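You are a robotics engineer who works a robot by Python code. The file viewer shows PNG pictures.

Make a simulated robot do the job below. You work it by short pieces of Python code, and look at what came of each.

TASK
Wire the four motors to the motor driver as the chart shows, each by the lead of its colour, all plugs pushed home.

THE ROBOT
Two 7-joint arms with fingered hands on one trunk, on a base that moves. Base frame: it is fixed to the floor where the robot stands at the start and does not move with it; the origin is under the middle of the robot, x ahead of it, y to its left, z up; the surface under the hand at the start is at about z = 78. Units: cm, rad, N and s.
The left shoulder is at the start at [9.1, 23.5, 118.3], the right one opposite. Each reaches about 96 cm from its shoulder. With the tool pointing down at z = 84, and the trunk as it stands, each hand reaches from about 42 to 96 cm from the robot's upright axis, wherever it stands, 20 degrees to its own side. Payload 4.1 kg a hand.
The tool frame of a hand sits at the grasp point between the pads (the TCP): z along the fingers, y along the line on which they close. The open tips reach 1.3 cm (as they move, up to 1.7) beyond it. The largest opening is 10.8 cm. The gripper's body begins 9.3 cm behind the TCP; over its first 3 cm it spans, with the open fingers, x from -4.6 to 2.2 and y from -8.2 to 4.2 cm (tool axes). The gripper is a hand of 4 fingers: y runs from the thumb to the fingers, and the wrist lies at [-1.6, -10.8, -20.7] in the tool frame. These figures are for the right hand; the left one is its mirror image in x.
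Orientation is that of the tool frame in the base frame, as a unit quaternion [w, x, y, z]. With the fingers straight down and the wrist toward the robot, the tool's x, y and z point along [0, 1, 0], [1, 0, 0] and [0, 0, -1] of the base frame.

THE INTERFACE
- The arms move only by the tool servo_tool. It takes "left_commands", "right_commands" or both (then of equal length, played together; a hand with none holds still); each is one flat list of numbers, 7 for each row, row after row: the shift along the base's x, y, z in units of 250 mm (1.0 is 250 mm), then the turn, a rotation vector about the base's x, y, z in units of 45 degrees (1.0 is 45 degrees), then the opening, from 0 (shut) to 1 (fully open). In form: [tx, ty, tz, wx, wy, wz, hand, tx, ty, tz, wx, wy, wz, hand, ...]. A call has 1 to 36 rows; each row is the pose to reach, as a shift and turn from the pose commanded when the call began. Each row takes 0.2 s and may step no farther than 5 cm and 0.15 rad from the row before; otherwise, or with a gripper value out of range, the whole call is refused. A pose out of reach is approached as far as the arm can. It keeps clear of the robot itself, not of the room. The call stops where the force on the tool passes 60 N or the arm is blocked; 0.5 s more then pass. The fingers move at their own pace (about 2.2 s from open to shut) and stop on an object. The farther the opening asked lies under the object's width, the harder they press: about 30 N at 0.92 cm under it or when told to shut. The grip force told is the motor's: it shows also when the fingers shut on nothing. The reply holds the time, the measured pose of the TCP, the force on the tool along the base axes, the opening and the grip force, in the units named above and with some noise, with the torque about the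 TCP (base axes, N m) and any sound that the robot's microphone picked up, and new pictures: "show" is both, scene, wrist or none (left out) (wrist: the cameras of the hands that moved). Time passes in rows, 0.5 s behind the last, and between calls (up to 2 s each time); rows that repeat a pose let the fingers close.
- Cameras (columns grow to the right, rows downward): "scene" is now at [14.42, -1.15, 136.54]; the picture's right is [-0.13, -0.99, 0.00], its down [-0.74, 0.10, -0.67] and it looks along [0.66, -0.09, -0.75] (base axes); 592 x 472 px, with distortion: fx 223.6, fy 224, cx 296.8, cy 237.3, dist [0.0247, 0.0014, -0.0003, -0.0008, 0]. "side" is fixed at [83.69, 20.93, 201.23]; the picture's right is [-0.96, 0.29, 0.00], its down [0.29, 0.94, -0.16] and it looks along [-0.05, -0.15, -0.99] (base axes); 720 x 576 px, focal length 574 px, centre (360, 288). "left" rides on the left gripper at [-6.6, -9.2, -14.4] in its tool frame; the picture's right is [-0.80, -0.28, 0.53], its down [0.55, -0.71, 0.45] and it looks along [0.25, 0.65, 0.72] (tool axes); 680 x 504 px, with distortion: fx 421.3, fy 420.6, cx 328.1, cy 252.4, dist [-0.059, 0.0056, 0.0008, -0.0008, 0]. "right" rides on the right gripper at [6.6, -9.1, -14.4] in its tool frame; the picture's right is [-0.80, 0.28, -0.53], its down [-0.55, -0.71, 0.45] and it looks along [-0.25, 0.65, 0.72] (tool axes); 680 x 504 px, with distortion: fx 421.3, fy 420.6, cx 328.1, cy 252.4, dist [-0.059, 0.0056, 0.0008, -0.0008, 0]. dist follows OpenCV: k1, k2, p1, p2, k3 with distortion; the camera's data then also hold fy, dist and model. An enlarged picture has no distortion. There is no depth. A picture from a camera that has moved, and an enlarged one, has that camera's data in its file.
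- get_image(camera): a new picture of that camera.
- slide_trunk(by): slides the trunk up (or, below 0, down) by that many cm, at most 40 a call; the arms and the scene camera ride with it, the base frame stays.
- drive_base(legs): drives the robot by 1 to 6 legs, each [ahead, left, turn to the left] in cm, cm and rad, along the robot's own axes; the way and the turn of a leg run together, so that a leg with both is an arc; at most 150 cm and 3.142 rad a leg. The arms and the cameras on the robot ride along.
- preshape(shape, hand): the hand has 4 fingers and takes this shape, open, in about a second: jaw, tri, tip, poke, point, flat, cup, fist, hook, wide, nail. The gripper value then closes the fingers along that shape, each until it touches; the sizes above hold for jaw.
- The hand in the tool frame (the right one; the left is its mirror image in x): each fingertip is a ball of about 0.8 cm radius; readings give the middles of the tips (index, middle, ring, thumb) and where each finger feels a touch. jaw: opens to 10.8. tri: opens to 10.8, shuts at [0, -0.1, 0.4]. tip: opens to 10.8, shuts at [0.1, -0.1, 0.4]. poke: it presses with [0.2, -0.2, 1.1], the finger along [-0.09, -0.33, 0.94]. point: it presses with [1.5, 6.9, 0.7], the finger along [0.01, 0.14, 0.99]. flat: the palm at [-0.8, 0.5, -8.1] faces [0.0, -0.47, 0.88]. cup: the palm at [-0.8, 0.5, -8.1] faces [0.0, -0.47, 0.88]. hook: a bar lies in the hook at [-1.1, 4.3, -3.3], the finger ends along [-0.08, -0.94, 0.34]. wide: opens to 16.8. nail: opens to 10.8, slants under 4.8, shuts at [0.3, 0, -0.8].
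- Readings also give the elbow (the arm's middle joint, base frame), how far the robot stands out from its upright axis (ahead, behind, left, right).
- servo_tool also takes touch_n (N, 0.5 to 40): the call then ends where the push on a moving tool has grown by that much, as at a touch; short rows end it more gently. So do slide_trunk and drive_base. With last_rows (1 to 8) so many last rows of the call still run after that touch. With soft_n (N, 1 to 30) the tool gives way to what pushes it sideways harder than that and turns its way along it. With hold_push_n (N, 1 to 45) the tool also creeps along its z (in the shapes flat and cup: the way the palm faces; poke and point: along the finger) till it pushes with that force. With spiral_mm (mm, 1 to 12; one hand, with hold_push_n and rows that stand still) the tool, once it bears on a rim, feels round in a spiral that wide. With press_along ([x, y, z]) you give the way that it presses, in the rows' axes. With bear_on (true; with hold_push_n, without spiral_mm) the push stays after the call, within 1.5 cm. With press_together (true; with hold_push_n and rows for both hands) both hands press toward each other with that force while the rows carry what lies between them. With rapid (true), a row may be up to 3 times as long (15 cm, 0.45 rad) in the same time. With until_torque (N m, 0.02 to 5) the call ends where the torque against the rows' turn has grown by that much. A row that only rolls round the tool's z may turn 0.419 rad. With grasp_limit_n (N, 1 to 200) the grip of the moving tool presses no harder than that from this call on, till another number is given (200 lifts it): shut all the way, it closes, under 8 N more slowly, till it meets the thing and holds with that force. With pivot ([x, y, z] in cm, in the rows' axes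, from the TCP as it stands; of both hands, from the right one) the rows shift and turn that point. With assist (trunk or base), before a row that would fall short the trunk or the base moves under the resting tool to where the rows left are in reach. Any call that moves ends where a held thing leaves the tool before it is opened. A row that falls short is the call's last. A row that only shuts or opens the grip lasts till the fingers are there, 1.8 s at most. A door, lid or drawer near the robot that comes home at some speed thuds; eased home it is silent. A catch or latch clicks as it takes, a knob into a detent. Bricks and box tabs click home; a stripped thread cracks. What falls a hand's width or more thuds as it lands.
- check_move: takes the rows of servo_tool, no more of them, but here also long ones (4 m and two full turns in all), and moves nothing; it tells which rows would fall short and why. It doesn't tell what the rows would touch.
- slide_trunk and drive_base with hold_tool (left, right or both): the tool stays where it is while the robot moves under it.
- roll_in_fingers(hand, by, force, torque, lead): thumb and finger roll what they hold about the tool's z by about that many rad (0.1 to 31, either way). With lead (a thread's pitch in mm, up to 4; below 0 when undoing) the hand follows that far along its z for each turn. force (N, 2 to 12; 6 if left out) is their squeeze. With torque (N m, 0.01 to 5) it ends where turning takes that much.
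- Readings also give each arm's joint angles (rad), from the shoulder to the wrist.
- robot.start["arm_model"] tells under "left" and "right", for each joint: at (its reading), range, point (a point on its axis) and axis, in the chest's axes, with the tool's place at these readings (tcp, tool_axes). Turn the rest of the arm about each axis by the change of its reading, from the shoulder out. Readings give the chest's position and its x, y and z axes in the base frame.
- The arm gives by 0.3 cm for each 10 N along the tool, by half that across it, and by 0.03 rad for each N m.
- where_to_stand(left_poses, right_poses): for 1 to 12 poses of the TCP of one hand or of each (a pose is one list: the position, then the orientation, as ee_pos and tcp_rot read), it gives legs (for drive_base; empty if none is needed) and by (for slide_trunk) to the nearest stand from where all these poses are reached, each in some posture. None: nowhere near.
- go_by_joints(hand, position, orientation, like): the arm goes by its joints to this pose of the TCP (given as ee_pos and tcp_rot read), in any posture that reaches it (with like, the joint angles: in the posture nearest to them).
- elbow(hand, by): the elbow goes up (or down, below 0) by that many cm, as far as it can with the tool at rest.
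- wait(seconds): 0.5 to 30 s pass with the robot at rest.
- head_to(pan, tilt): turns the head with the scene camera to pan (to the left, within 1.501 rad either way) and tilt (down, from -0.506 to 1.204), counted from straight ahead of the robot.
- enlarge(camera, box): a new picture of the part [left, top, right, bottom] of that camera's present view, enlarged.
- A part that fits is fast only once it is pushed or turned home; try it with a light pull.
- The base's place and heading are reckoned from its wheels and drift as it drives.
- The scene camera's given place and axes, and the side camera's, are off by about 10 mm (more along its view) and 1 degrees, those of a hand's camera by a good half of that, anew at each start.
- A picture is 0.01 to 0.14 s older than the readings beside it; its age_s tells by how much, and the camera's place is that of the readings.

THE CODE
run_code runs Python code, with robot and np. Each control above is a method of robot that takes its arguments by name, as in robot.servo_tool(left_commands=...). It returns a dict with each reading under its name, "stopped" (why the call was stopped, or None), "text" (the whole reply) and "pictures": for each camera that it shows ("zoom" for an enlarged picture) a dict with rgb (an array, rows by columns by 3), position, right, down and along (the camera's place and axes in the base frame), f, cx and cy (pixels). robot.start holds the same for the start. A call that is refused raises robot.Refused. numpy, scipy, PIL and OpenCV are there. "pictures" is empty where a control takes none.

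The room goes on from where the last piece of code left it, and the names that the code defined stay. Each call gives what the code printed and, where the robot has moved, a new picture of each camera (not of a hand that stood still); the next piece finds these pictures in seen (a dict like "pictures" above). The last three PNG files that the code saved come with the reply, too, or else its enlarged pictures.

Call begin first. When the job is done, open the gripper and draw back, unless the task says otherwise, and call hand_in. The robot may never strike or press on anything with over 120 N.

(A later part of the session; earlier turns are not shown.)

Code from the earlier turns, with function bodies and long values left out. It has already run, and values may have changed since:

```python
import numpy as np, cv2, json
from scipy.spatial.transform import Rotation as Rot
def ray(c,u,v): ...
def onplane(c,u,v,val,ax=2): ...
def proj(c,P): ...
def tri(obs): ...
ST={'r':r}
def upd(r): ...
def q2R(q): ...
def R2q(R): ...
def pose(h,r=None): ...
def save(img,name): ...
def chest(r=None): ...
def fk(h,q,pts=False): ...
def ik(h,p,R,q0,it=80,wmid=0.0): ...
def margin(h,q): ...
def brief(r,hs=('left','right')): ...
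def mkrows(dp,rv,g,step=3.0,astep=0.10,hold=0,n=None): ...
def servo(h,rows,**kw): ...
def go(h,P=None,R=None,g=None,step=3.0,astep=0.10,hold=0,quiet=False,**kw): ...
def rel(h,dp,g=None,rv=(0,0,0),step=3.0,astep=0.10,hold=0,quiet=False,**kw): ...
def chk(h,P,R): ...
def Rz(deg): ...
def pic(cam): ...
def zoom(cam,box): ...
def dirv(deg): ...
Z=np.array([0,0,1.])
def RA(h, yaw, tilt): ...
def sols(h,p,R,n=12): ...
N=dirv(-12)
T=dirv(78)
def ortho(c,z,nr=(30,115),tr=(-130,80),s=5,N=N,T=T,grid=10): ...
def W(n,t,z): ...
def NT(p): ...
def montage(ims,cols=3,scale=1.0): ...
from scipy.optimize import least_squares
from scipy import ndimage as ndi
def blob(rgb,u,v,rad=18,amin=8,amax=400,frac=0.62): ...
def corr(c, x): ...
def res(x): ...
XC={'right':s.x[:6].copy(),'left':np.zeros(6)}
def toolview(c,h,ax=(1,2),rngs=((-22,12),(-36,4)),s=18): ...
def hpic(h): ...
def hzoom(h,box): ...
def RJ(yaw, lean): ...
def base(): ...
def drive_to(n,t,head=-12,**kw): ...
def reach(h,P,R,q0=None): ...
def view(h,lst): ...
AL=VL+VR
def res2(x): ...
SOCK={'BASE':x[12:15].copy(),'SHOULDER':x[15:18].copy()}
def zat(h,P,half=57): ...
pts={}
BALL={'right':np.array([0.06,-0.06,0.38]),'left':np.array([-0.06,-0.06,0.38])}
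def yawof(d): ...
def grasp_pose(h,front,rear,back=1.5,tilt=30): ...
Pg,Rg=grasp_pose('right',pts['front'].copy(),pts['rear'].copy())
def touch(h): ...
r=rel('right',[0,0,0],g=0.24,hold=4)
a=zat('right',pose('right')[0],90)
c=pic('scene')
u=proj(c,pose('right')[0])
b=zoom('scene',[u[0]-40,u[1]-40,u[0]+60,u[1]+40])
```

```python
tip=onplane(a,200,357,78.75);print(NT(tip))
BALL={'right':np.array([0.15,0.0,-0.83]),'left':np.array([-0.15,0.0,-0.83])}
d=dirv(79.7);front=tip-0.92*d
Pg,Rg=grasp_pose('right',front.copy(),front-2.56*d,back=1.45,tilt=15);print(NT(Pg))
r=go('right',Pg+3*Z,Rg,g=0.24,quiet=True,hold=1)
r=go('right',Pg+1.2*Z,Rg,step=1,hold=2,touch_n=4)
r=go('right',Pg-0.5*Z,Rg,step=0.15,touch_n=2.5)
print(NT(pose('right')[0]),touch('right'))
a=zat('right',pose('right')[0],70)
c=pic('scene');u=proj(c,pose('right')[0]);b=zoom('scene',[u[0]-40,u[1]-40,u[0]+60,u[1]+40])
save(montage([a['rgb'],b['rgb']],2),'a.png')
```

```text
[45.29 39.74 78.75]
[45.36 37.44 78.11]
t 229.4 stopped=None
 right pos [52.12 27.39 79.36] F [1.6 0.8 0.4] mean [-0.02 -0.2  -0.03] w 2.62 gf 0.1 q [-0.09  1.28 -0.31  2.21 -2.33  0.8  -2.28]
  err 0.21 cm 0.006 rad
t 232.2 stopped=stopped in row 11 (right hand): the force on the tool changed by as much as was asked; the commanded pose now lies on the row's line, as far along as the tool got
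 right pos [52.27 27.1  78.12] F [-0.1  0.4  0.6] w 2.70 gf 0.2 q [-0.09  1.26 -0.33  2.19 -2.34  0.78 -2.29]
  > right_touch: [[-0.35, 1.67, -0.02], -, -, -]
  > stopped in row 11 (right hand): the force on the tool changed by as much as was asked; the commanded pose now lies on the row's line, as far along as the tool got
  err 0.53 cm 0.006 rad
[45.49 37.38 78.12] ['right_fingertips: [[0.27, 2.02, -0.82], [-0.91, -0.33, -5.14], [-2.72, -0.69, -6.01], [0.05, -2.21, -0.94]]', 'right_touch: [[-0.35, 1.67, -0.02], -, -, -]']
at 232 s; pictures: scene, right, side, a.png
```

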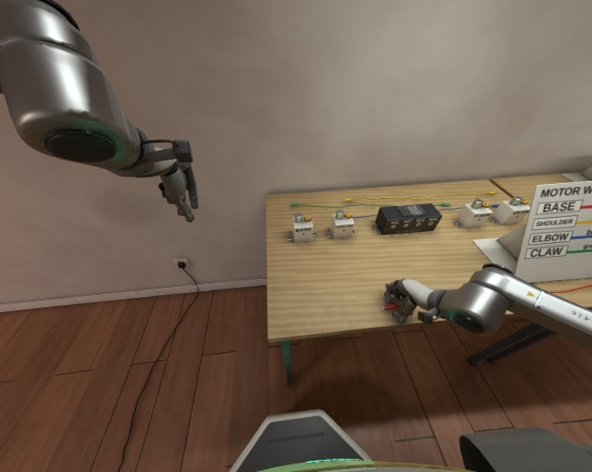

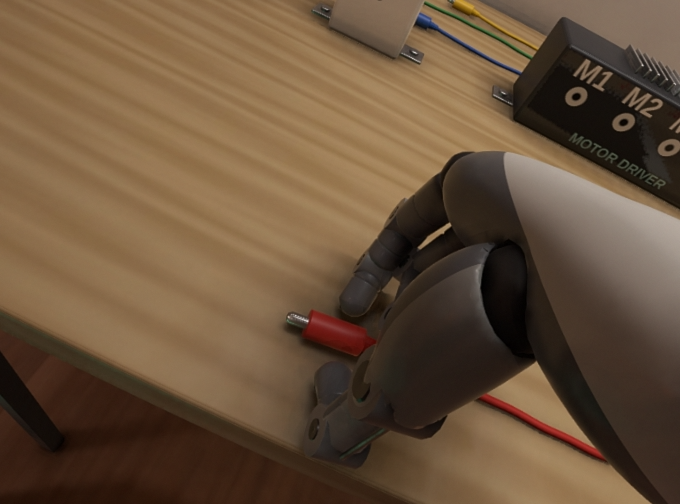

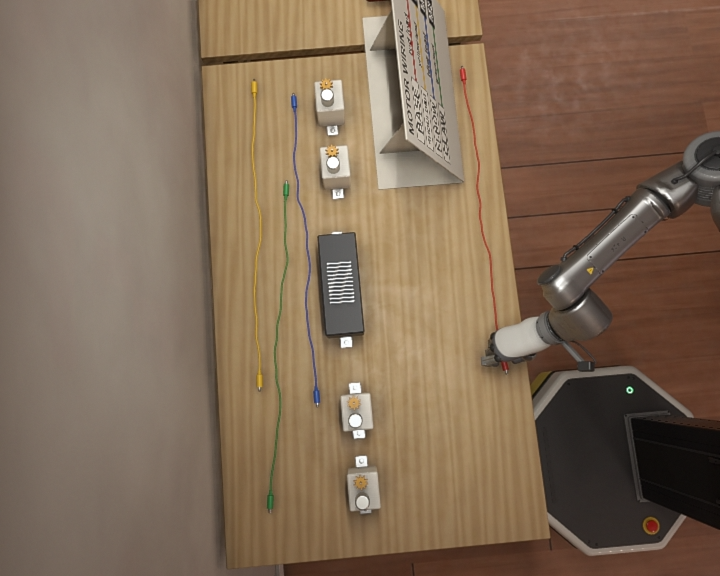

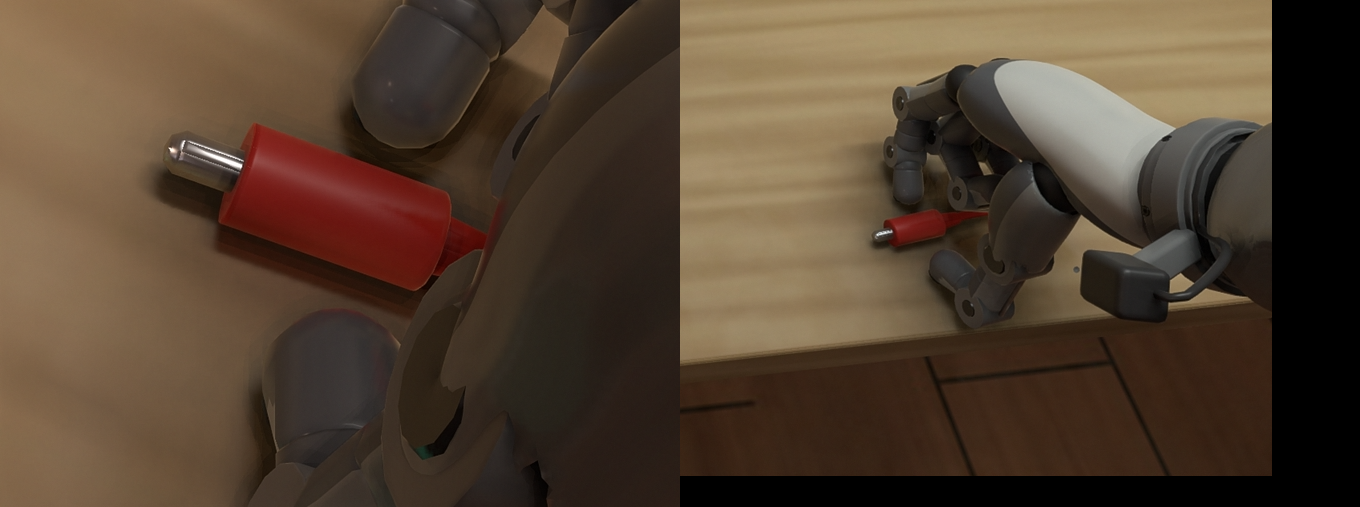

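```python
r=rel('right',[0,0,0],hold=4,hold_push_n=3,press_along=[0,0,-1]);print(touch('right'))
r=rel('right',[0,0,0],g=0.0,hold=8,grasp_limit_n=5,hold_push_n=3,press_along=[0,0,-1]);print(touch('right'))
a=zat('right',pose('right')[0],70)
r=rel('right',2.4*Z,step=0.8,hold=2);print(touch('right'))
b=zat('right',pose('right')[0],70)
c=pic('scene');u=proj(c,pose('right')[0]);b2=zoom('scene',[u[0]-40,u[1]-40,u[0]+60,u[1]+40])
save(montage([a['rgb'],b['rgb'],b2['rgb']],2),'a.png')
```

```text
t 233.3 stopped=None
 right pos [52.35 27.1  78.03] F [-0.3 -1.2  2.4] mean [ 0.47 -0.6   2.59] w 2.74 gf 0.0 q [-0.09  1.26 -0.33  2.18 -2.34  0.77 -2.3 ]
  > right_touch: [[-0.44, 1.71, -0.02], -, -, [-0.55, -1.57, -0.06]]
['right_fingertips: [[0.27, 2.02, -0.82], [-0.91, -0.33, -5.14], [-2.72, -0.69, -6.01], [0.05, -2.21, -0.94]]', 'right_touch: [[-0.44, 1.71, -0.02], -, -, [-0.55, -1.57, -0.06]]']
t 235.6 stopped=None
 right pos [52.23 27.19 78.  ] F [-0.1 -1.8  3. ] mean [ 0.28 -0.28  2.54] w 1.04 gf 5.0 q [-0.09  1.26 -0.33  2.18 -2.34  0.77 -2.3 ]
  > right_touch: [[0.04, 0.7, -0.48], -, -, [0.07, -0.61, -0.75]]
['right_fingertips: [[0.28, 1.2, -0.83], [-0.91, -0.43, -5.94], [-2.7, -0.55, -6.72], [0.27, -1.23, -0.87]]', 'right_touch: [[0.04, 0.7, -0.48], -, -, [0.07, -0.61, -0.75]]']
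t 236.8 stopped=None
 right pos [52.25 27.16 80.16] F [-0.5  0.1 -0.2] mean [-0.11 -0.09  0.34] w 0.92 gf 2.5 q [-0.09  1.31 -0.3   2.22 -2.29  0.79 -2.27]
  > right_touch: [[0.13, 0.75, -0.65], -, -, [0.21, -0.62, -0.83]]
['right_fingertips: [[0.25, 1.34, -0.72], [-0.96, -0.42, -5.9], [-2.7, -0.69, -6.59], [0.12, -1.33, -0.88]]', 'right_touch: [[0.13, 0.75, -0.65], -, -, [0.21, -0.62, -0.83]]']
at 237 s; pictures: scene, right, side, a.png
```

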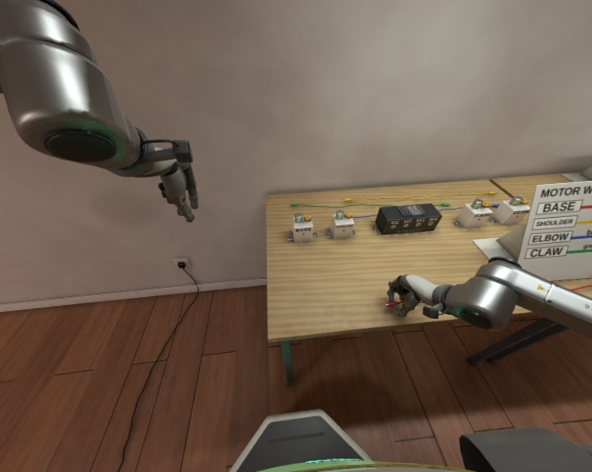

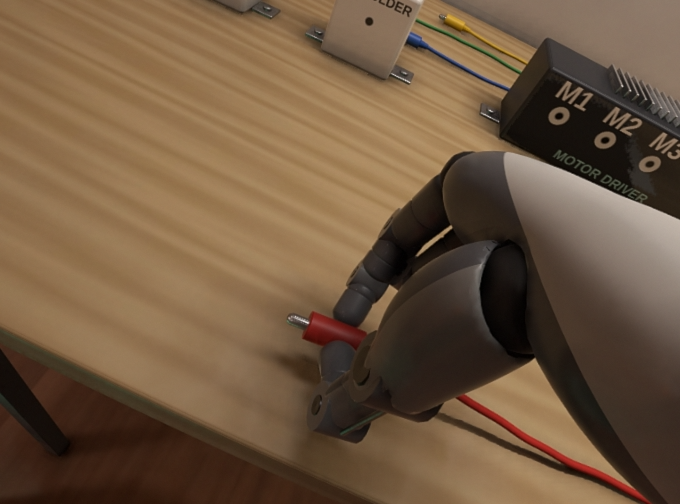

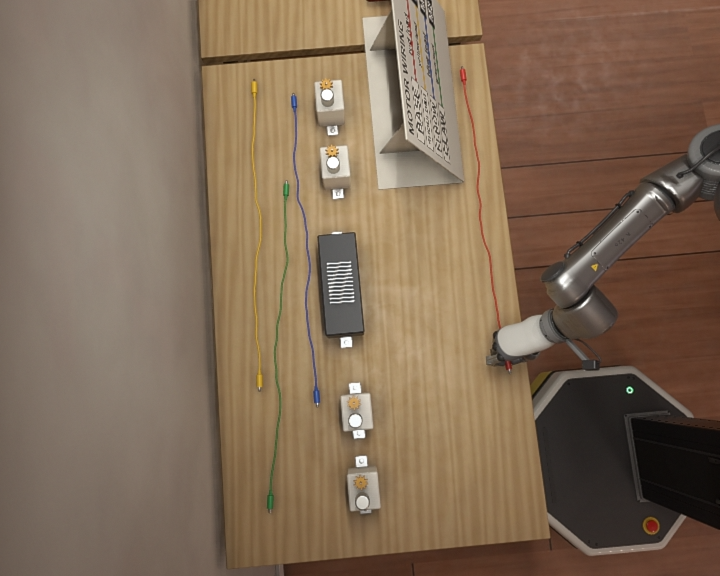

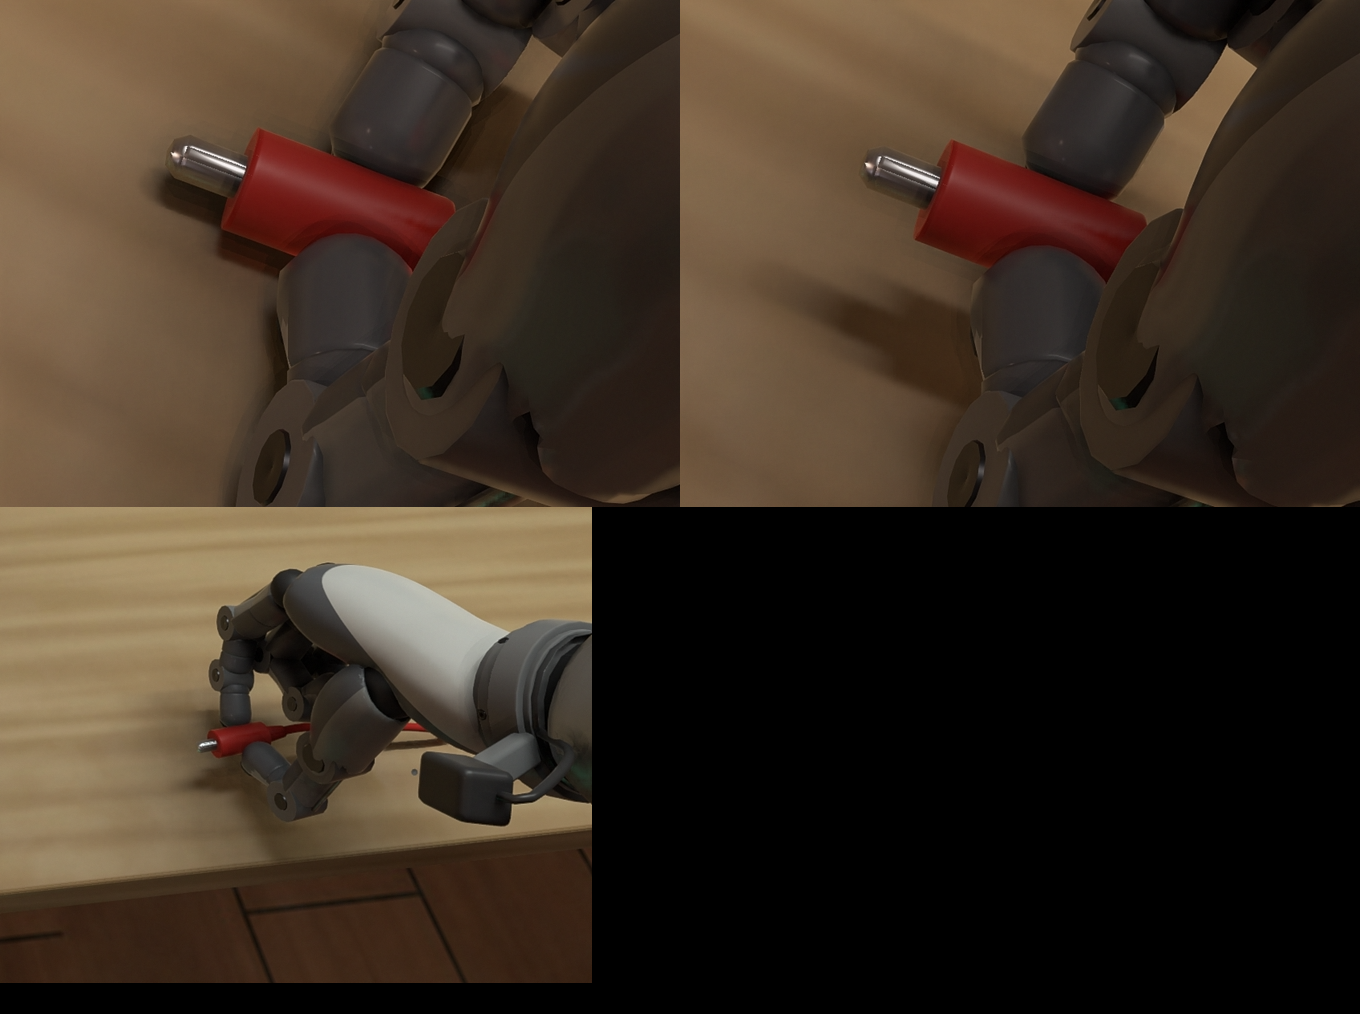

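```python
r=rel('right',[0,0,0],g=0.0,hold=6,grasp_limit_n=12);print(touch('right'))
a=zat('right',pose('right')[0],70)
r=upd(robot.wait(seconds=2));brief(r,('right',))
b=zat('right',pose('right')[0],70)
save(montage([a['rgb'],b['rgb']],2),'a.png')
```

```text
t 238.3 stopped=None
 right pos [52.25 27.16 80.15] F [-0.4 -0.3 -0.5] mean [ 0.11  0.   -0.18] w 0.87 gf 5.6 q [-0.09  1.31 -0.3   2.21 -2.29  0.79 -2.27]
  > right_touch: [[0.22, 0.64, -0.65], -, -, [0.18, -0.49, -0.86]]
['right_fingertips: [[0.25, 1.13, -0.72], [-0.93, -0.27, -6.13], [-2.68, -0.53, -6.95], [0.19, -1.18, -0.92]]', 'right_touch: [[0.22, 0.64, -0.65], -, -, [0.18, -0.49, -0.86]]']
t 240.3 stopped=None
 right pos [52.25 27.16 80.15] F [-0.4 -0.9  1. ] mean [-0.1   0.16 -0.02] w 0.79 gf 5.1 q [-0.09  1.31 -0.3   2.21 -2.29  0.79 -2.27]
  > right_touch: [[0.15, 0.7, -0.71], -, -, [0.23, -0.64, -0.72]]
at 240 s; pictures: scene, side, a.png
```

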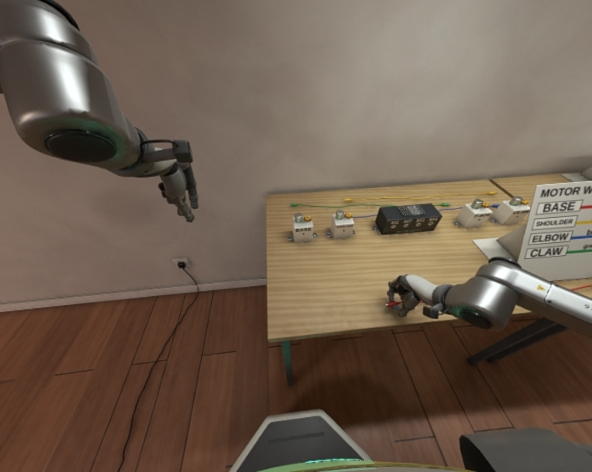

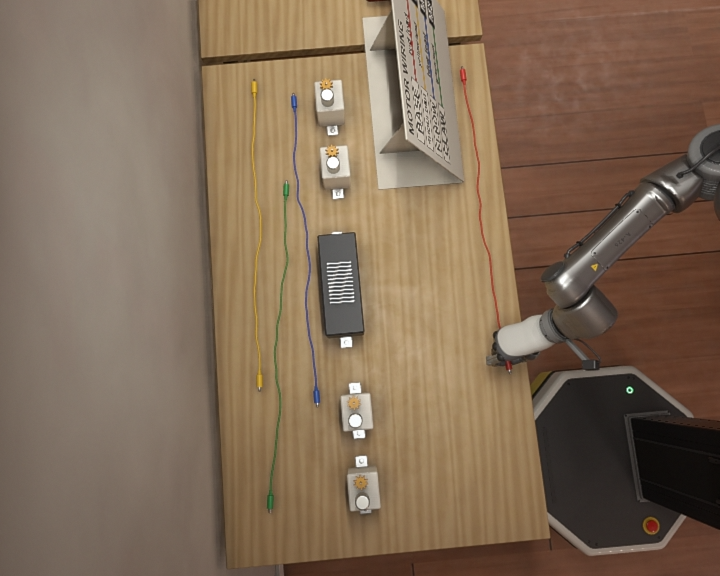

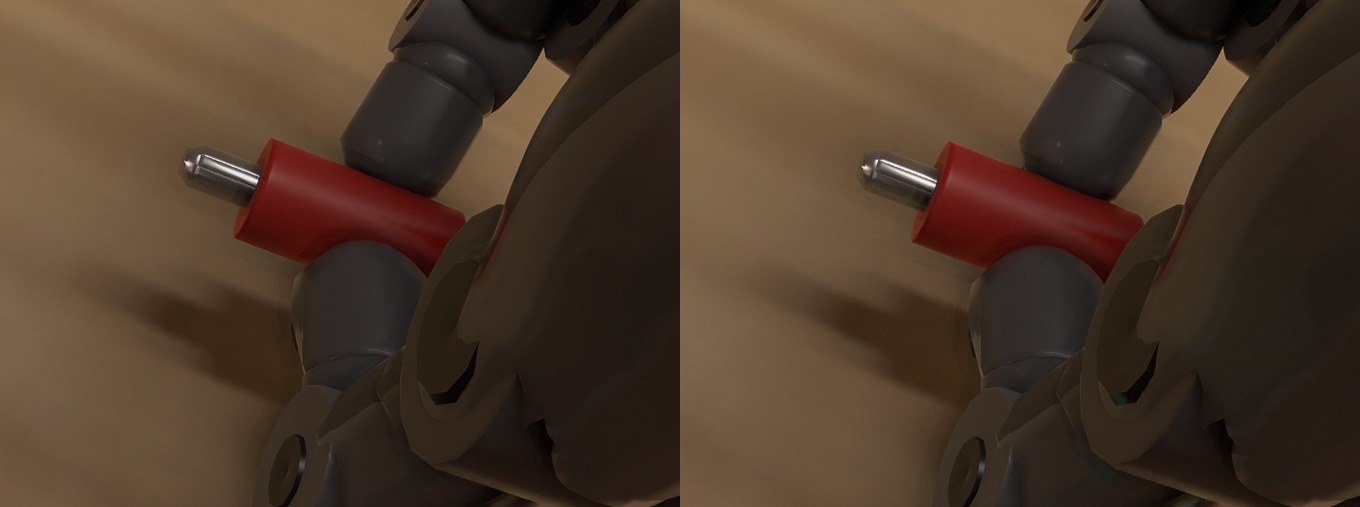

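```python
print(reach('right',W(72,59.5,82),RA('right',-12,15),[1.64,0.32,-1.97,1.26,-1.91,1.46,-0.01]))
r=go('right',W(52,45,84),RA('right',65,15),step=1.0,astep=0.05,quiet=True)
if not r['stopped']: r=go('right',W(60,55,84),RA('right',30,15),step=1.0,astep=0.05,quiet=True)
print(chk('right',W(72,59.5,82),RA('right',-12,15)))
if not r['stopped']: r=go('right',W(64,59.5,83),RA('right',-12,15),step=1.0,astep=0.05,hold=2)
a=zat('right',pose('right')[0]+1.0*N,60);save(a['rgb'],'a.png')
```

```text
e 0.000 q [ 1.6   0.32 -1.91  1.07 -1.74  1.49 -0.37] m 0.51 elbow [ 51.13  46.68 120.22]
every row is in reach
right fingertips at the last pose, as now bent (base frame): [[82.6, 42.0, 82.8], [80.4, 43.9, 87.7], [78.6, 44.5, 88.0], [83.0, 44.4, 82.9]]
t 251.1 stopped=None
 right pos [74.91 44.86 82.96] F [ 0.3 -0.4 -0.6] mean [ 0.   -0.06 -0.17] w 0.77 gf 5.7 q [ 1.23  0.45 -1.28  1.48 -2.29  2.02 -0.31]
  > right_touch: [[0.23, 0.58, -0.6], -, -, [0.2, -0.57, -0.69]]
  err 0.08 cm 0.008 rad
at 251 s; pictures: scene, right, side, a.png
```

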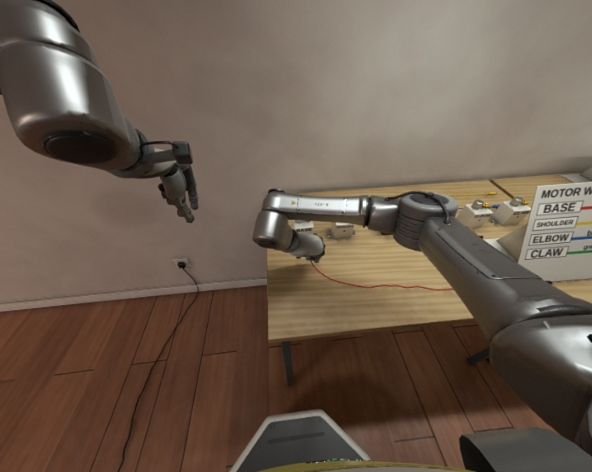

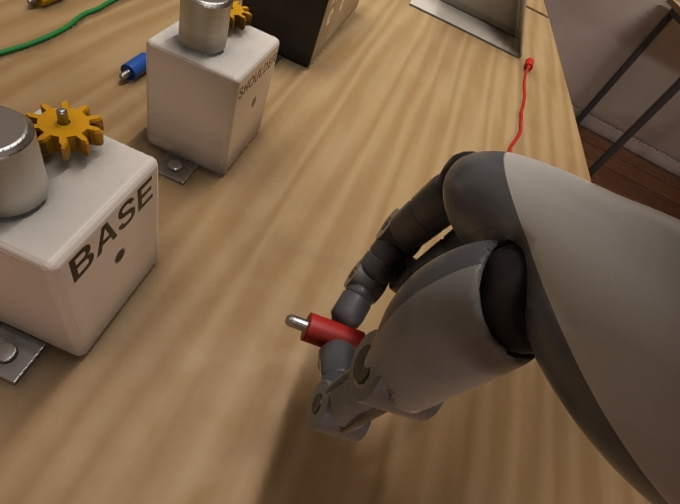

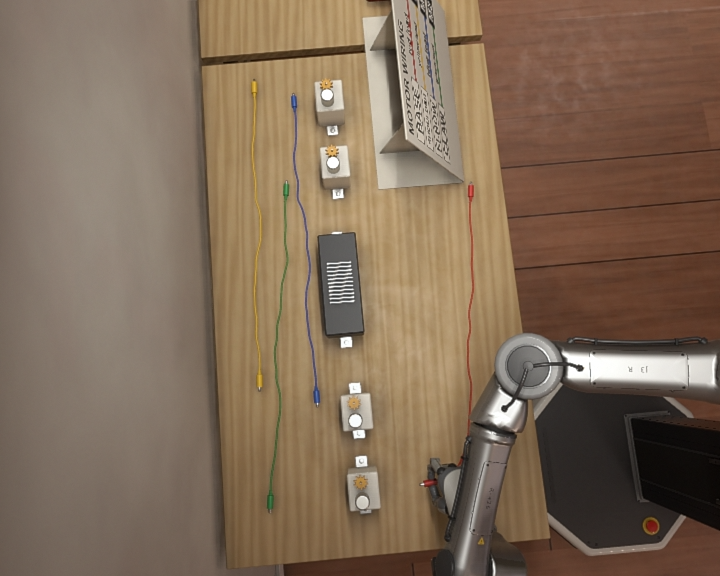

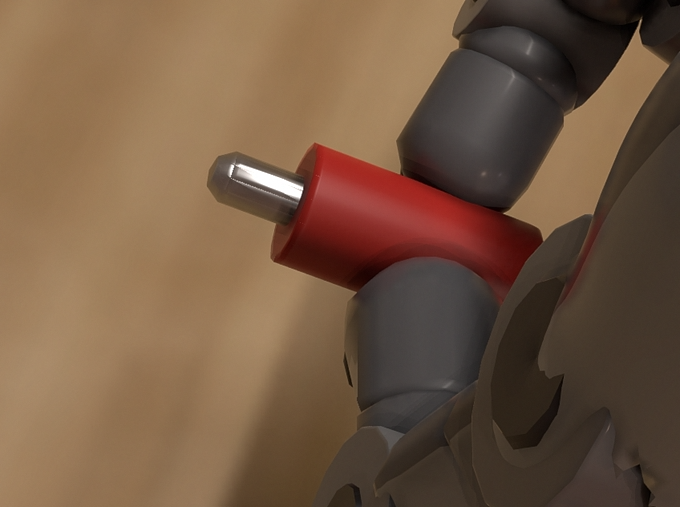

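```python
print(NT(np.array(ST['r']['right_elbow'])))
r=upd(robot.elbow(hand='right',by=7));brief(r,('right',));print(NT(np.array(r['right_elbow'])))
PD=dict(R=0.70,L=2.56,r=0.30,l=0.92)
def cmask(rgb,col):
    hsv=cv2.cvtColor(cv2.GaussianBlur(rgb,(0,0),0.7),cv2.COLOR_RGB2HSV).astype(int);H,S,Vv=hsv[...,0]*2,hsv[...,1],hsv[...,2]
    if col=='red': m=((H<16)|(H>340))&(S>130)&(Vv>25)
    if col=='green': m=(H>80)&(H<175)&(S>90)&(Vv>15)
    if col=='blue': m=(H>200)&(H<260)&(S>100)&(Vv>15)
    if col=='yellow': m=(H>36)&(H<60)&(S>185)&(Vv>40)
    return m
def frame(d):
    d=d/np.linalg.norm(d);u=np.cross(d,[0.3,0.2,0.9]);u/=np.linalg.norm(u);return d,u,np.cross(d,u)
def circ(c0,d,R,n=48):
    d,u,v=frame(d);a=np.linspace(0,2*np.pi,n,endpoint=False);return c0+R*(np.cos(a)[:,None]*u+np.sin(a)[:,None]*v)
def hull(c,f,d,part='body'):
    P=np.vstack([circ(f,d,PD['R']),circ(f-PD['L']*d,d,PD['R'])]) if part=='body' else np.vstack([circ(f,d,PD['r']),circ(f+(PD['l']-.18)*d,d,PD['r']),circ(f+PD['l']*d,d,PD['r']*0.45)])
    return cv2.convexHull(proj(c,P).astype(np.float32))[:,0]
def sdist(Hh,pts):
    A=Hh;B=np.roll(Hh,-1,0);e=B-A;L=np.linalg.norm(e,axis=1);k=L>1e-6;A,e,L=A[k],e[k],L[k]
    nrm=np.stack([e[:,1],-e[:,0]],1)/L[:,None]
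    if ((Hh.mean(0)-A)*nrm).sum(1).mean()>0: nrm=-nrm
    return ((pts[:,None]-A[None])*nrm[None]).sum(2).max(1)
def edgepts(c,col,f,d):
    m=cmask(c['rgb'],col);m=ndi.binary_opening(m,iterations=1)
    lab,n=ndi.label(m);Hh=hull(c,f,d);M=np.zeros(m.shape,np.uint8);cv2.fillConvexPoly(M,Hh.astype(np.int32),1)
    cnt=np.bincount(lab[M>0],minlength=n+1);cnt[0]=0;m=ndi.binary_fill_holes(lab==cnt.argmax())
    ct=max(cv2.findContours(m.astype(np.uint8),cv2.RETR_EXTERNAL,cv2.CHAIN_APPROX_NONE)[0],key=len)[:,0].astype(float)
    g=cv2.GaussianBlur(m.astype(np.float32),(0,0),2);gy,gx=np.gradient(g);ii=ct.astype(int)
    nn=-np.stack([gx[ii[:,1],ii[:,0]],gy[ii[:,1],ii[:,0]]],1);nn/=np.linalg.norm(nn,axis=1)[:,None]+1e-9
    o=np.clip((ct+5*nn).round().astype(int),0,[m.shape[1]-1,m.shape[0]-1])
    hsv=cv2.cvtColor(cv2.GaussianBlur(c['rgb'],(0,0),1),cv2.COLOR_RGB2HSV).astype(int)[o[:,1],o[:,0]]
    keep=(hsv[:,1]>75)&(hsv[:,0]>8)&(hsv[:,0]<25)   # wood or motor face behind the edge
    return (ct+0.5*nn)[keep],(ct+0.5*nn)[~keep]
def fitplug(cs,col,f0,d0,tips=None,pri=None,show=True):
    d0,u,v=frame(d0);E=[edgepts(c,col,f0,d0) for c in cs]
    def un(x):
        d=d0+x[3]*u+x[4]*v;return f0+x[:3],d/np.linalg.norm(d)
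    def rs(x):
        f,d=un(x);o=[]
        for c,(e,e2) in zip(cs,E):
            Hh=hull(c,f,d).astype(float);o.append(sdist(Hh,e[::2]));o.append(0.3*np.maximum(sdist(Hh,e2[::4]),0) if len(e2) else [])
        if tips:
            for c,tp in zip(cs,tips):
                if tp is not None: o.append(3*(proj(c,f+PD['l']*d)-tp))
        o.append(x[:3]/0.5);o.append(x[3:]/0.2)
        if pri: o.append(pri(f,d))
        return np.concatenate(o)
    x=np.zeros(5)
    for fs in(8,2,0.8):
        x=least_squares(rs,x,loss='cauchy' if fs<5 else 'soft_l1',f_scale=fs,diff_step=None,x_scale=0.1,jac=lambda x:np.stack([(rs(x+e)-rs(x-e))/4e-3 for e in np.eye(5)*2e-3],1),max_nfev=30).x
    f,d=un(x);ims=[]
    for c,(e,e2) in zip(cs,E):
        im=c['rgb'].copy()
        for part in('body','pin'): cv2.polylines(im,[(hull(c,f,d,part)*16).astype(np.int32)],True,(0,255,255),1,cv2.LINE_AA,4)
        for p in e[::3]: im[int(round(p[1])),int(round(p[0]))]=(255,255,255)
        ims.append(im)
    return f,d,ims
def ang(d): return '(yaw %.1f pitch %.1f)'%(yawof(d),np.degrees(np.arcsin(d[2])))
r=upd(robot.wait(seconds=0.5))
p,R=pose('right');d0=R@np.array([0.966,0,0.259]);f0=p+R@BALL['right']+1.45*d0
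a=zat('right',f0,50)
f,d,ims=fitplug([a],'red',f0,d0)
print(NT(f),ang(d),'tool',R.T@(f-p),R.T@d)
SD=pic('side');u=proj(SD,f);b=zoom('side',[u[0]-90,u[1]-48,u[0]+30,u[1]+48])
save(montage(ims+[b['rgb']],2),'a.png')
```

```text
[ 49.14  38.35 109.5 ]
t 252.2 stopped=None
 right pos [74.88 44.84 82.93] F [ 0.2  0.  -0.6] w 0.72 gf 5.0 q [ 1.44  0.45 -1.59  1.45 -2.01  1.8  -0.17]
  > right_touch: [[0.33, 0.58, -0.66], -, -, [0.18, -0.6, -0.63]]
[ 51.05  40.21 116.57]
[65.42 58.4  81.79] (yaw -11.6 pitch -4.4) tool [1.16 1.06 1.51] [0.94 0.   0.33]
at 253 s; pictures: scene, side, a.png
```

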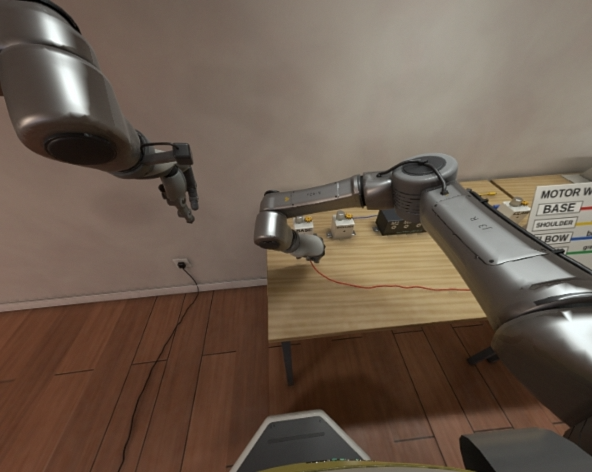

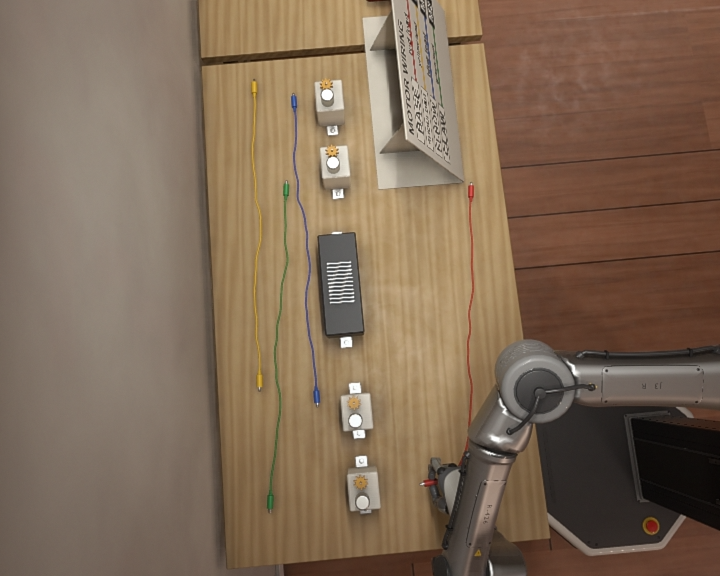

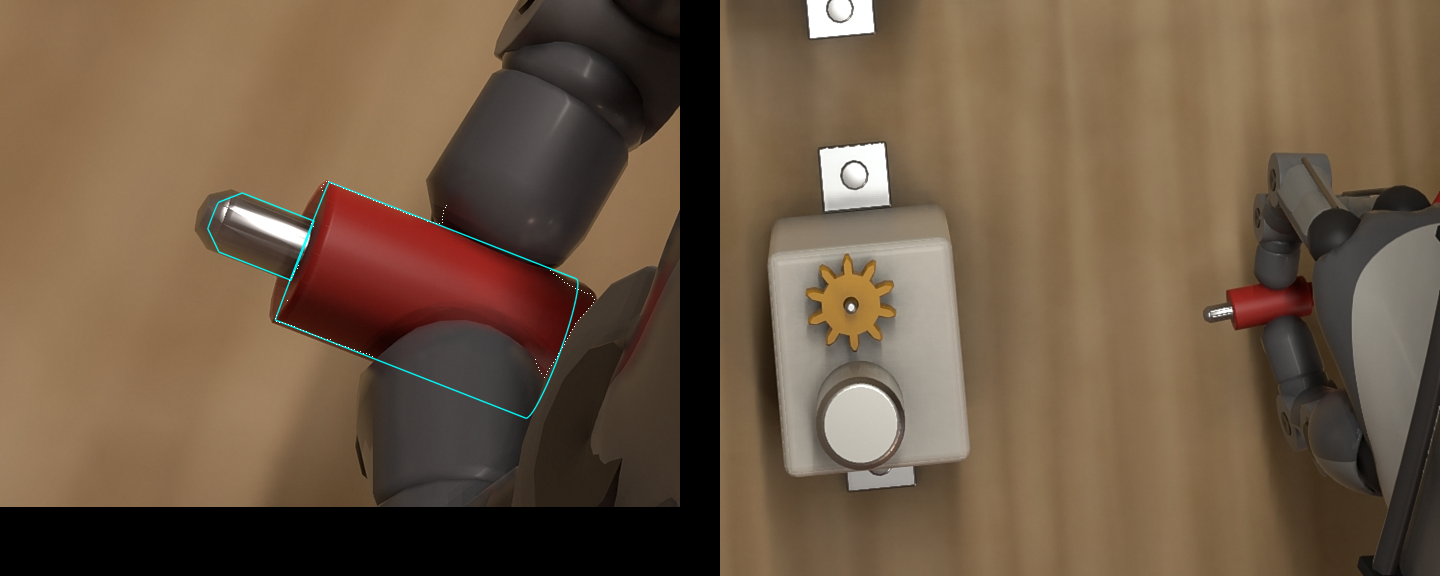

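```python
def gear(c,P,rad_cm=2.2):
    u=proj(c,P);dist=np.linalg.norm(P-c['position']);rad=c['f']*rad_cm/dist
    hsv=cv2.cvtColor(cv2.GaussianBlur(c['rgb'],(0,0),0.6),cv2.COLOR_RGB2HSV).astype(int)
    m=(hsv[...,0]*2>25)&(hsv[...,0]*2<50)&(hsv[...,1]>175)
    return u,rad,m
SZ={}
for nme,t in dict(B=59.5,S=44.5,D1=30,D2=7,E=-7.2,C=-22.2).items():
    u=proj(SD,W(78.5,t-1,82));SZ[nme]=zoom('side',[u[0]-60,u[1]-48,u[0]+60,u[1]+48])
def oc(c,n0,t0,z,hw=2.5,s=40,grid=1):
    return ortho(c,z,nr=(n0-hw,n0+hw),tr=(t0-hw,t0+hw),s=s,grid=grid)
ALc=[corr(v[1],XC[v[0]]) for v in AL]
ims=[]
for t0,idx,k in[(54.5,(1,4,11,14),'B'),(49.5,(1,4,11,14),'S'),(39.5,(2,8,5,4),'S'),(31,(2,15,16,17),'D1')]:
    ims+=[oc(ALc[i],77.5,t0,78.2) for i in idx]+[oc(SZ[k],78.5,t0-.5,78.2)]
save(montage(ims,5),'a.png')
ims=[]
for t0,idx,k in[(58,(1,7,11,18),'B'),(43,(1,8,14,17),'S')]:
    ims+=[oc(ALc[i],77.5,t0,87.3) for i in idx]+[oc(SZ[k],78.5,t0-.5,87.3)]
save(montage(ims,5),'b.png')
```

```text
at 253 s; pictures: a.png, b.png
```

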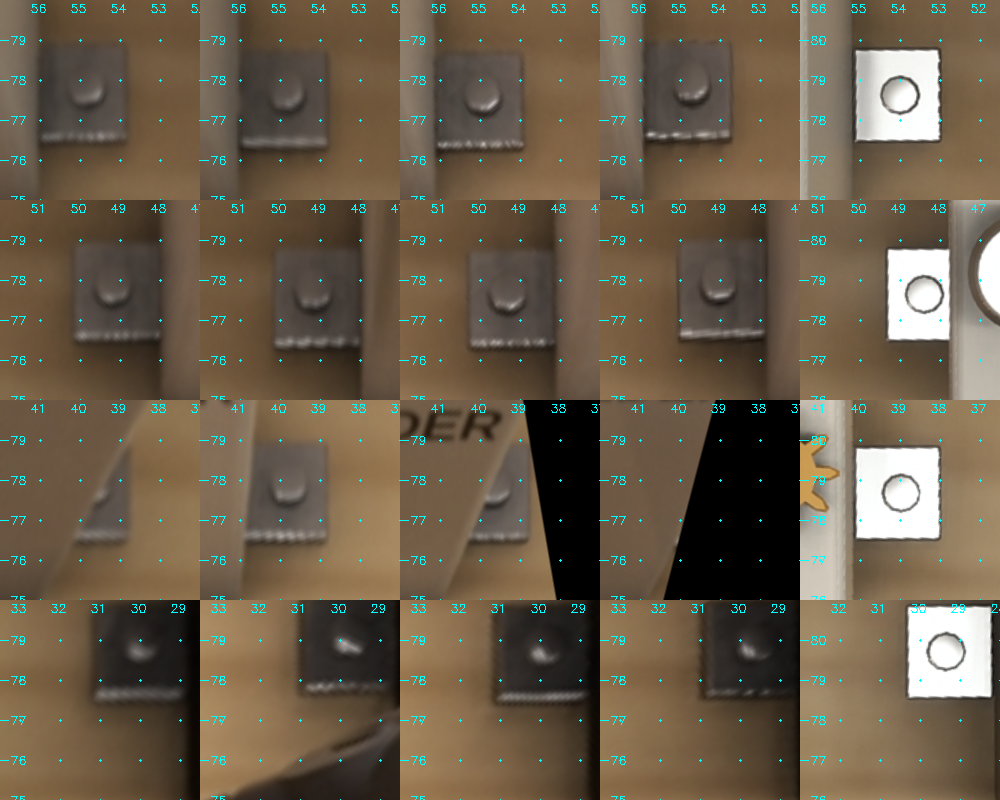

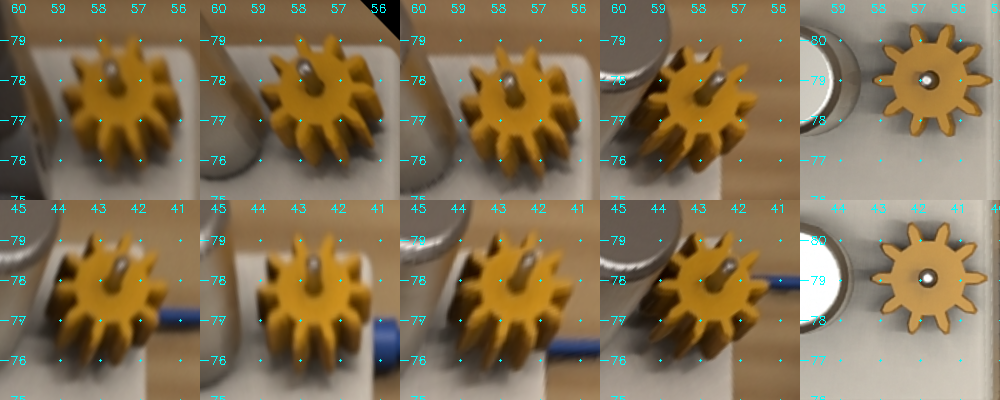

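```python
ims=[oc(SZ['E'],78.5,-4,78.2),oc(SZ['C'],78.5,-19,78.2),oc(SZ['E'],78.5,-10,87.15),oc(SZ['C'],78.5,-25,87.15),oc(SZ['B'],78.5,57.5,87.15),oc(SZ['S'],78.5,42.5,87.15)]
save(montage(ims,3,1.5),'a.png')
save(montage([SZ['D1']['rgb'],SZ['D2']['rgb']],2),'b.png')
```

```text
at 253 s; pictures: a.png, b.png
```

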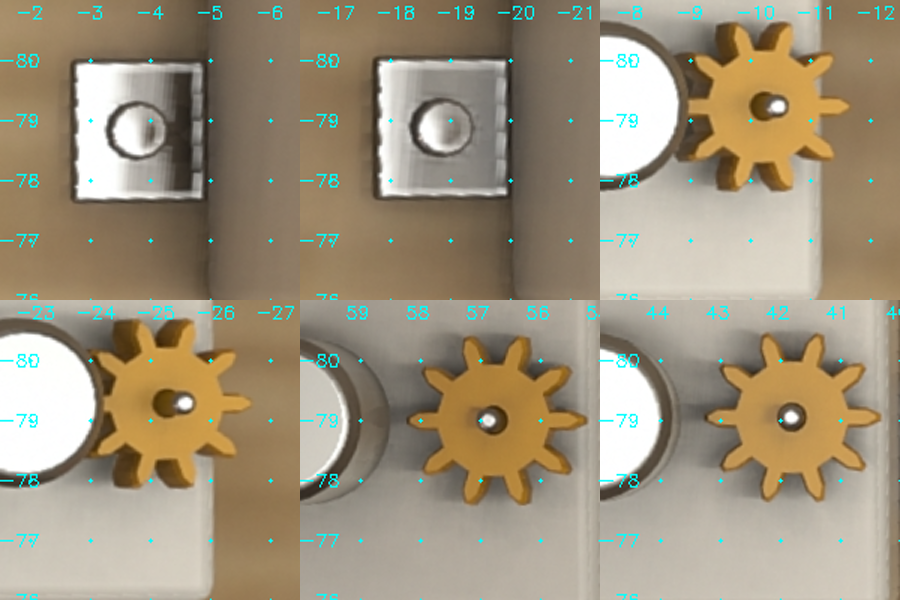

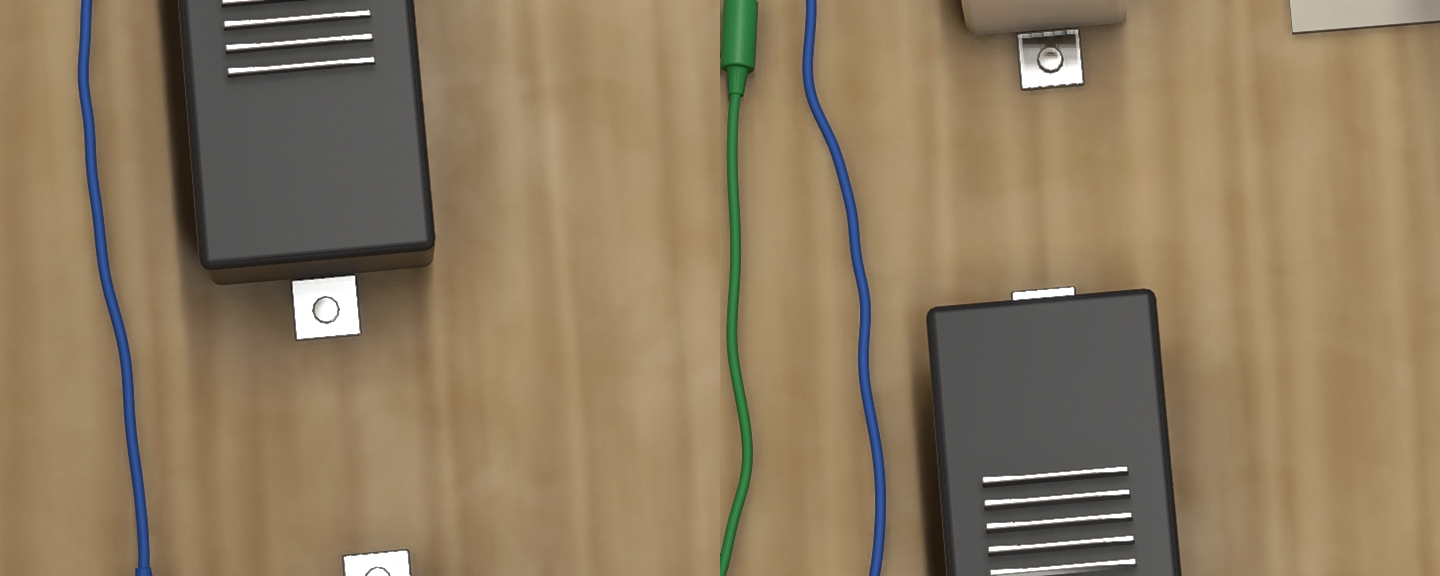

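```python
obsS=[('tab',59.5,-1,(78.62,54.0,78.2)),('tab',44.5,1,(78.65,48.35,78.2)),('tab',44.5,-1,(78.68,39.0,78.2)),('tab','E',1,(78.85,-3.77,78.2)),('tab','C',1,(78.88,-18.87,78.2)),
('gear',59.5,0,(79.0,56.8,87.15)),('gear',44.5,0,(79.07,41.8,87.15)),('gear','E',0,(79.25,-10.05,87.15)),('gear','C',0,(79.3,-25.2,87.15)),('drv',0,0,(79.72,29.3,78.2))]
def rsS(x):
    c=corr(SD,x[:6]);o=[]
    for k,tc,sg,w in obsS:
        tc={'E':x[6],'C':x[6]-15}.get(tc,tc)
        P={'tab':W(77.65,tc+sg*4.7,78.2),'gear':W(77.65+x[8],tc+x[7],x[9]),'drv':W(78.7,(59.5+x[6]-15)/2+x[10],78.2)}[k]
        o.append((proj(c,P)-proj(SD,W(*w)))/0.2)
    return np.r_[np.concatenate(o),x[:2]/1,x[2]/1.5,x[3:6]/0.017,(x[6]+7.2)/0.4,(x[7]+1.9)/0.05,(x[8]-0.3)/0.15,(x[9]-87.15)/0.15,(x[10]-11.3)/0.2]
sS=least_squares(rsS,np.r_[np.zeros(6),-7.2,-1.9,.3,87.15,11.3]);print(sS.x,np.degrees(sS.x[3:6]));print(rsS(sS.x))
XS=sS.x[:6].copy()
tE=sS.x[6];tD=(59.5+tE-15)/2
TAB={'BASE':W(74.5,59.5,82.6),'SHOULDER':W(74.5,44.5,82.6),'ELBOW':W(74.5,tE,82.6),'CLAW':W(74.5,tE-15,82.6)}
print(tD)
bc=corr(b,XS)
tip,e=tri([(a,203,217),(bc,484,314.5)]);print(NT(tip),e,R.T@(tip-p))
fr,e=tri([(a,300,249),(bc,511,309.5)]);print(NT(fr),e,R.T@(fr-p),ang((tip-fr)/np.linalg.norm(tip-fr)))
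print('dia',151*np.linalg.norm(fr-a['position'])/a['f'])
def planeaxis(obs):
    ns=[]
    for c,u1,u2 in obs:
        n_=np.cross(ray(c,*u1)[1],ray(c,*u2)[1]);ns.append(n_/np.linalg.norm(n_))
    d=np.linalg.svd(np.array(ns))[2][-1];return d*np.sign(d@N)
d=planeaxis([(a,(203,217),(380,283)),(bc,(484,314.5),(590,297.5))]);print(ang(d))
```

```text
[ 0.56 -0.11  0.23 -0.01  0.    0.   -7.4  -1.87  0.43 86.76 11.59] [-0.42  0.28  0.16]
[-0.05 -0.72  0.28  0.5   0.06 -0.91  0.57  1.19 -0.02  0.83 -0.07 -0.06  0.42  1.15 -0.08 -1.58 -0.09 -0.14 -1.   -0.22  0.56 -0.11  0.15 -0.43  0.29  0.17
 -0.49  0.5   0.86 -2.63  1.45]
18.55144424905457
[66.54 59.55 83.49] [0.07 0.07] [ 2.69 -0.07  0.15]
[65.65 59.47 83.54] [0.06 0.06] [ 1.84  0.   -0.12] (yaw -6.9 pitch -2.8)
dia 1.3261122598230943
(yaw -8.3 pitch -0.7)
at 253 s; pictures: none, as the robot has not moved
```

```python
HOLD={}
def sethold(h,tip,d):
    p,R=pose(h);HOLD[h]=(R.T@(tip-p),R.T@d)
def plugpose(h):
    p,R=pose(h);return p+R@HOLD[h][0],R@HOLD[h][1]
def aim(h,tipP,dd=None,**kw):
    p,R=pose(h);d=R@HOLD[h][1]
    if dd is not None:
        ax=np.cross(d,dd);R=Rot.from_rotvec(ax/max(np.linalg.norm(ax),1e-9)*np.arcsin(np.linalg.norm(ax))).as_matrix()@R
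    return go(h,tipP-R@HOLD[h][0],R,**kw)
def mark(c,P,col=(0,255,255),im=None,s=7):
    im=c['rgb'].copy() if im is None else im
    for q in np.atleast_2d(P):
        u=proj(c,q);x,y=int(round(u[0])),int(round(u[1]))
        for dx,dy in((1,0),(-1,0),(0,1),(0,-1)): cv2.line(im,(x+dx*3,y+dy*3),(x+dx*(3+s),y+dy*(3+s)),col,1)
    return im
def drawplug(c,tip,d,im=None):
    im=c['rgb'].copy() if im is None else im
    f=tip-PD['l']*d
    for part in('body','pin'): cv2.polylines(im,[(hull(c,f,d,part)*16).astype(np.int32)],True,(0,255,255),1,cv2.LINE_AA,4)
    return im
def szoom(P,off=np.zeros(3),hw=60):
    c=corr(SD,XS);u=proj(c,P-off);hh=hw*0.8;u=np.clip(u,[hw,hh],[720-hw,576-hh])
    z=corr(zoom('side',[u[0]-hw,u[1]-hh,u[0]+hw,u[1]+hh]),XS);z['position']=z['position']+off;return z
PD['R']=0.68
sethold('right',tip,d)
H=SOCK['BASE']
r=aim('right',H-4*N,N,step=0.7,astep=0.03,hold=3)
tp,dp=plugpose('right');print(NT(tp),ang(dp))
a=zat('right',(tp+H)/2,70);b=szoom((tp+H)/2)
save(montage([mark(a,H,im=drawplug(a,tp,dp)),mark(b,H,im=drawplug(b,tp,dp))],2),'a.png')
```

```text
t 254.6 stopped=None
 right pos [78.84 44.14 81.98] F [-0.7 -0.5 -1.1] mean [ 0.08 -0.24 -0.07] w 0.83 gf 5.8 q [ 1.48  0.39 -1.66  1.26 -1.95  1.73 -0.22]
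  > right_touch: [[0.17, 0.62, -0.71], -, -, [0.17, -0.57, -0.61]]
  err 0.10 cm 0.008 rad
[70.57 59.47 82.56] (yaw -12.4 pitch -0.2)
at 255 s; pictures: scene, right, side, a.png
```

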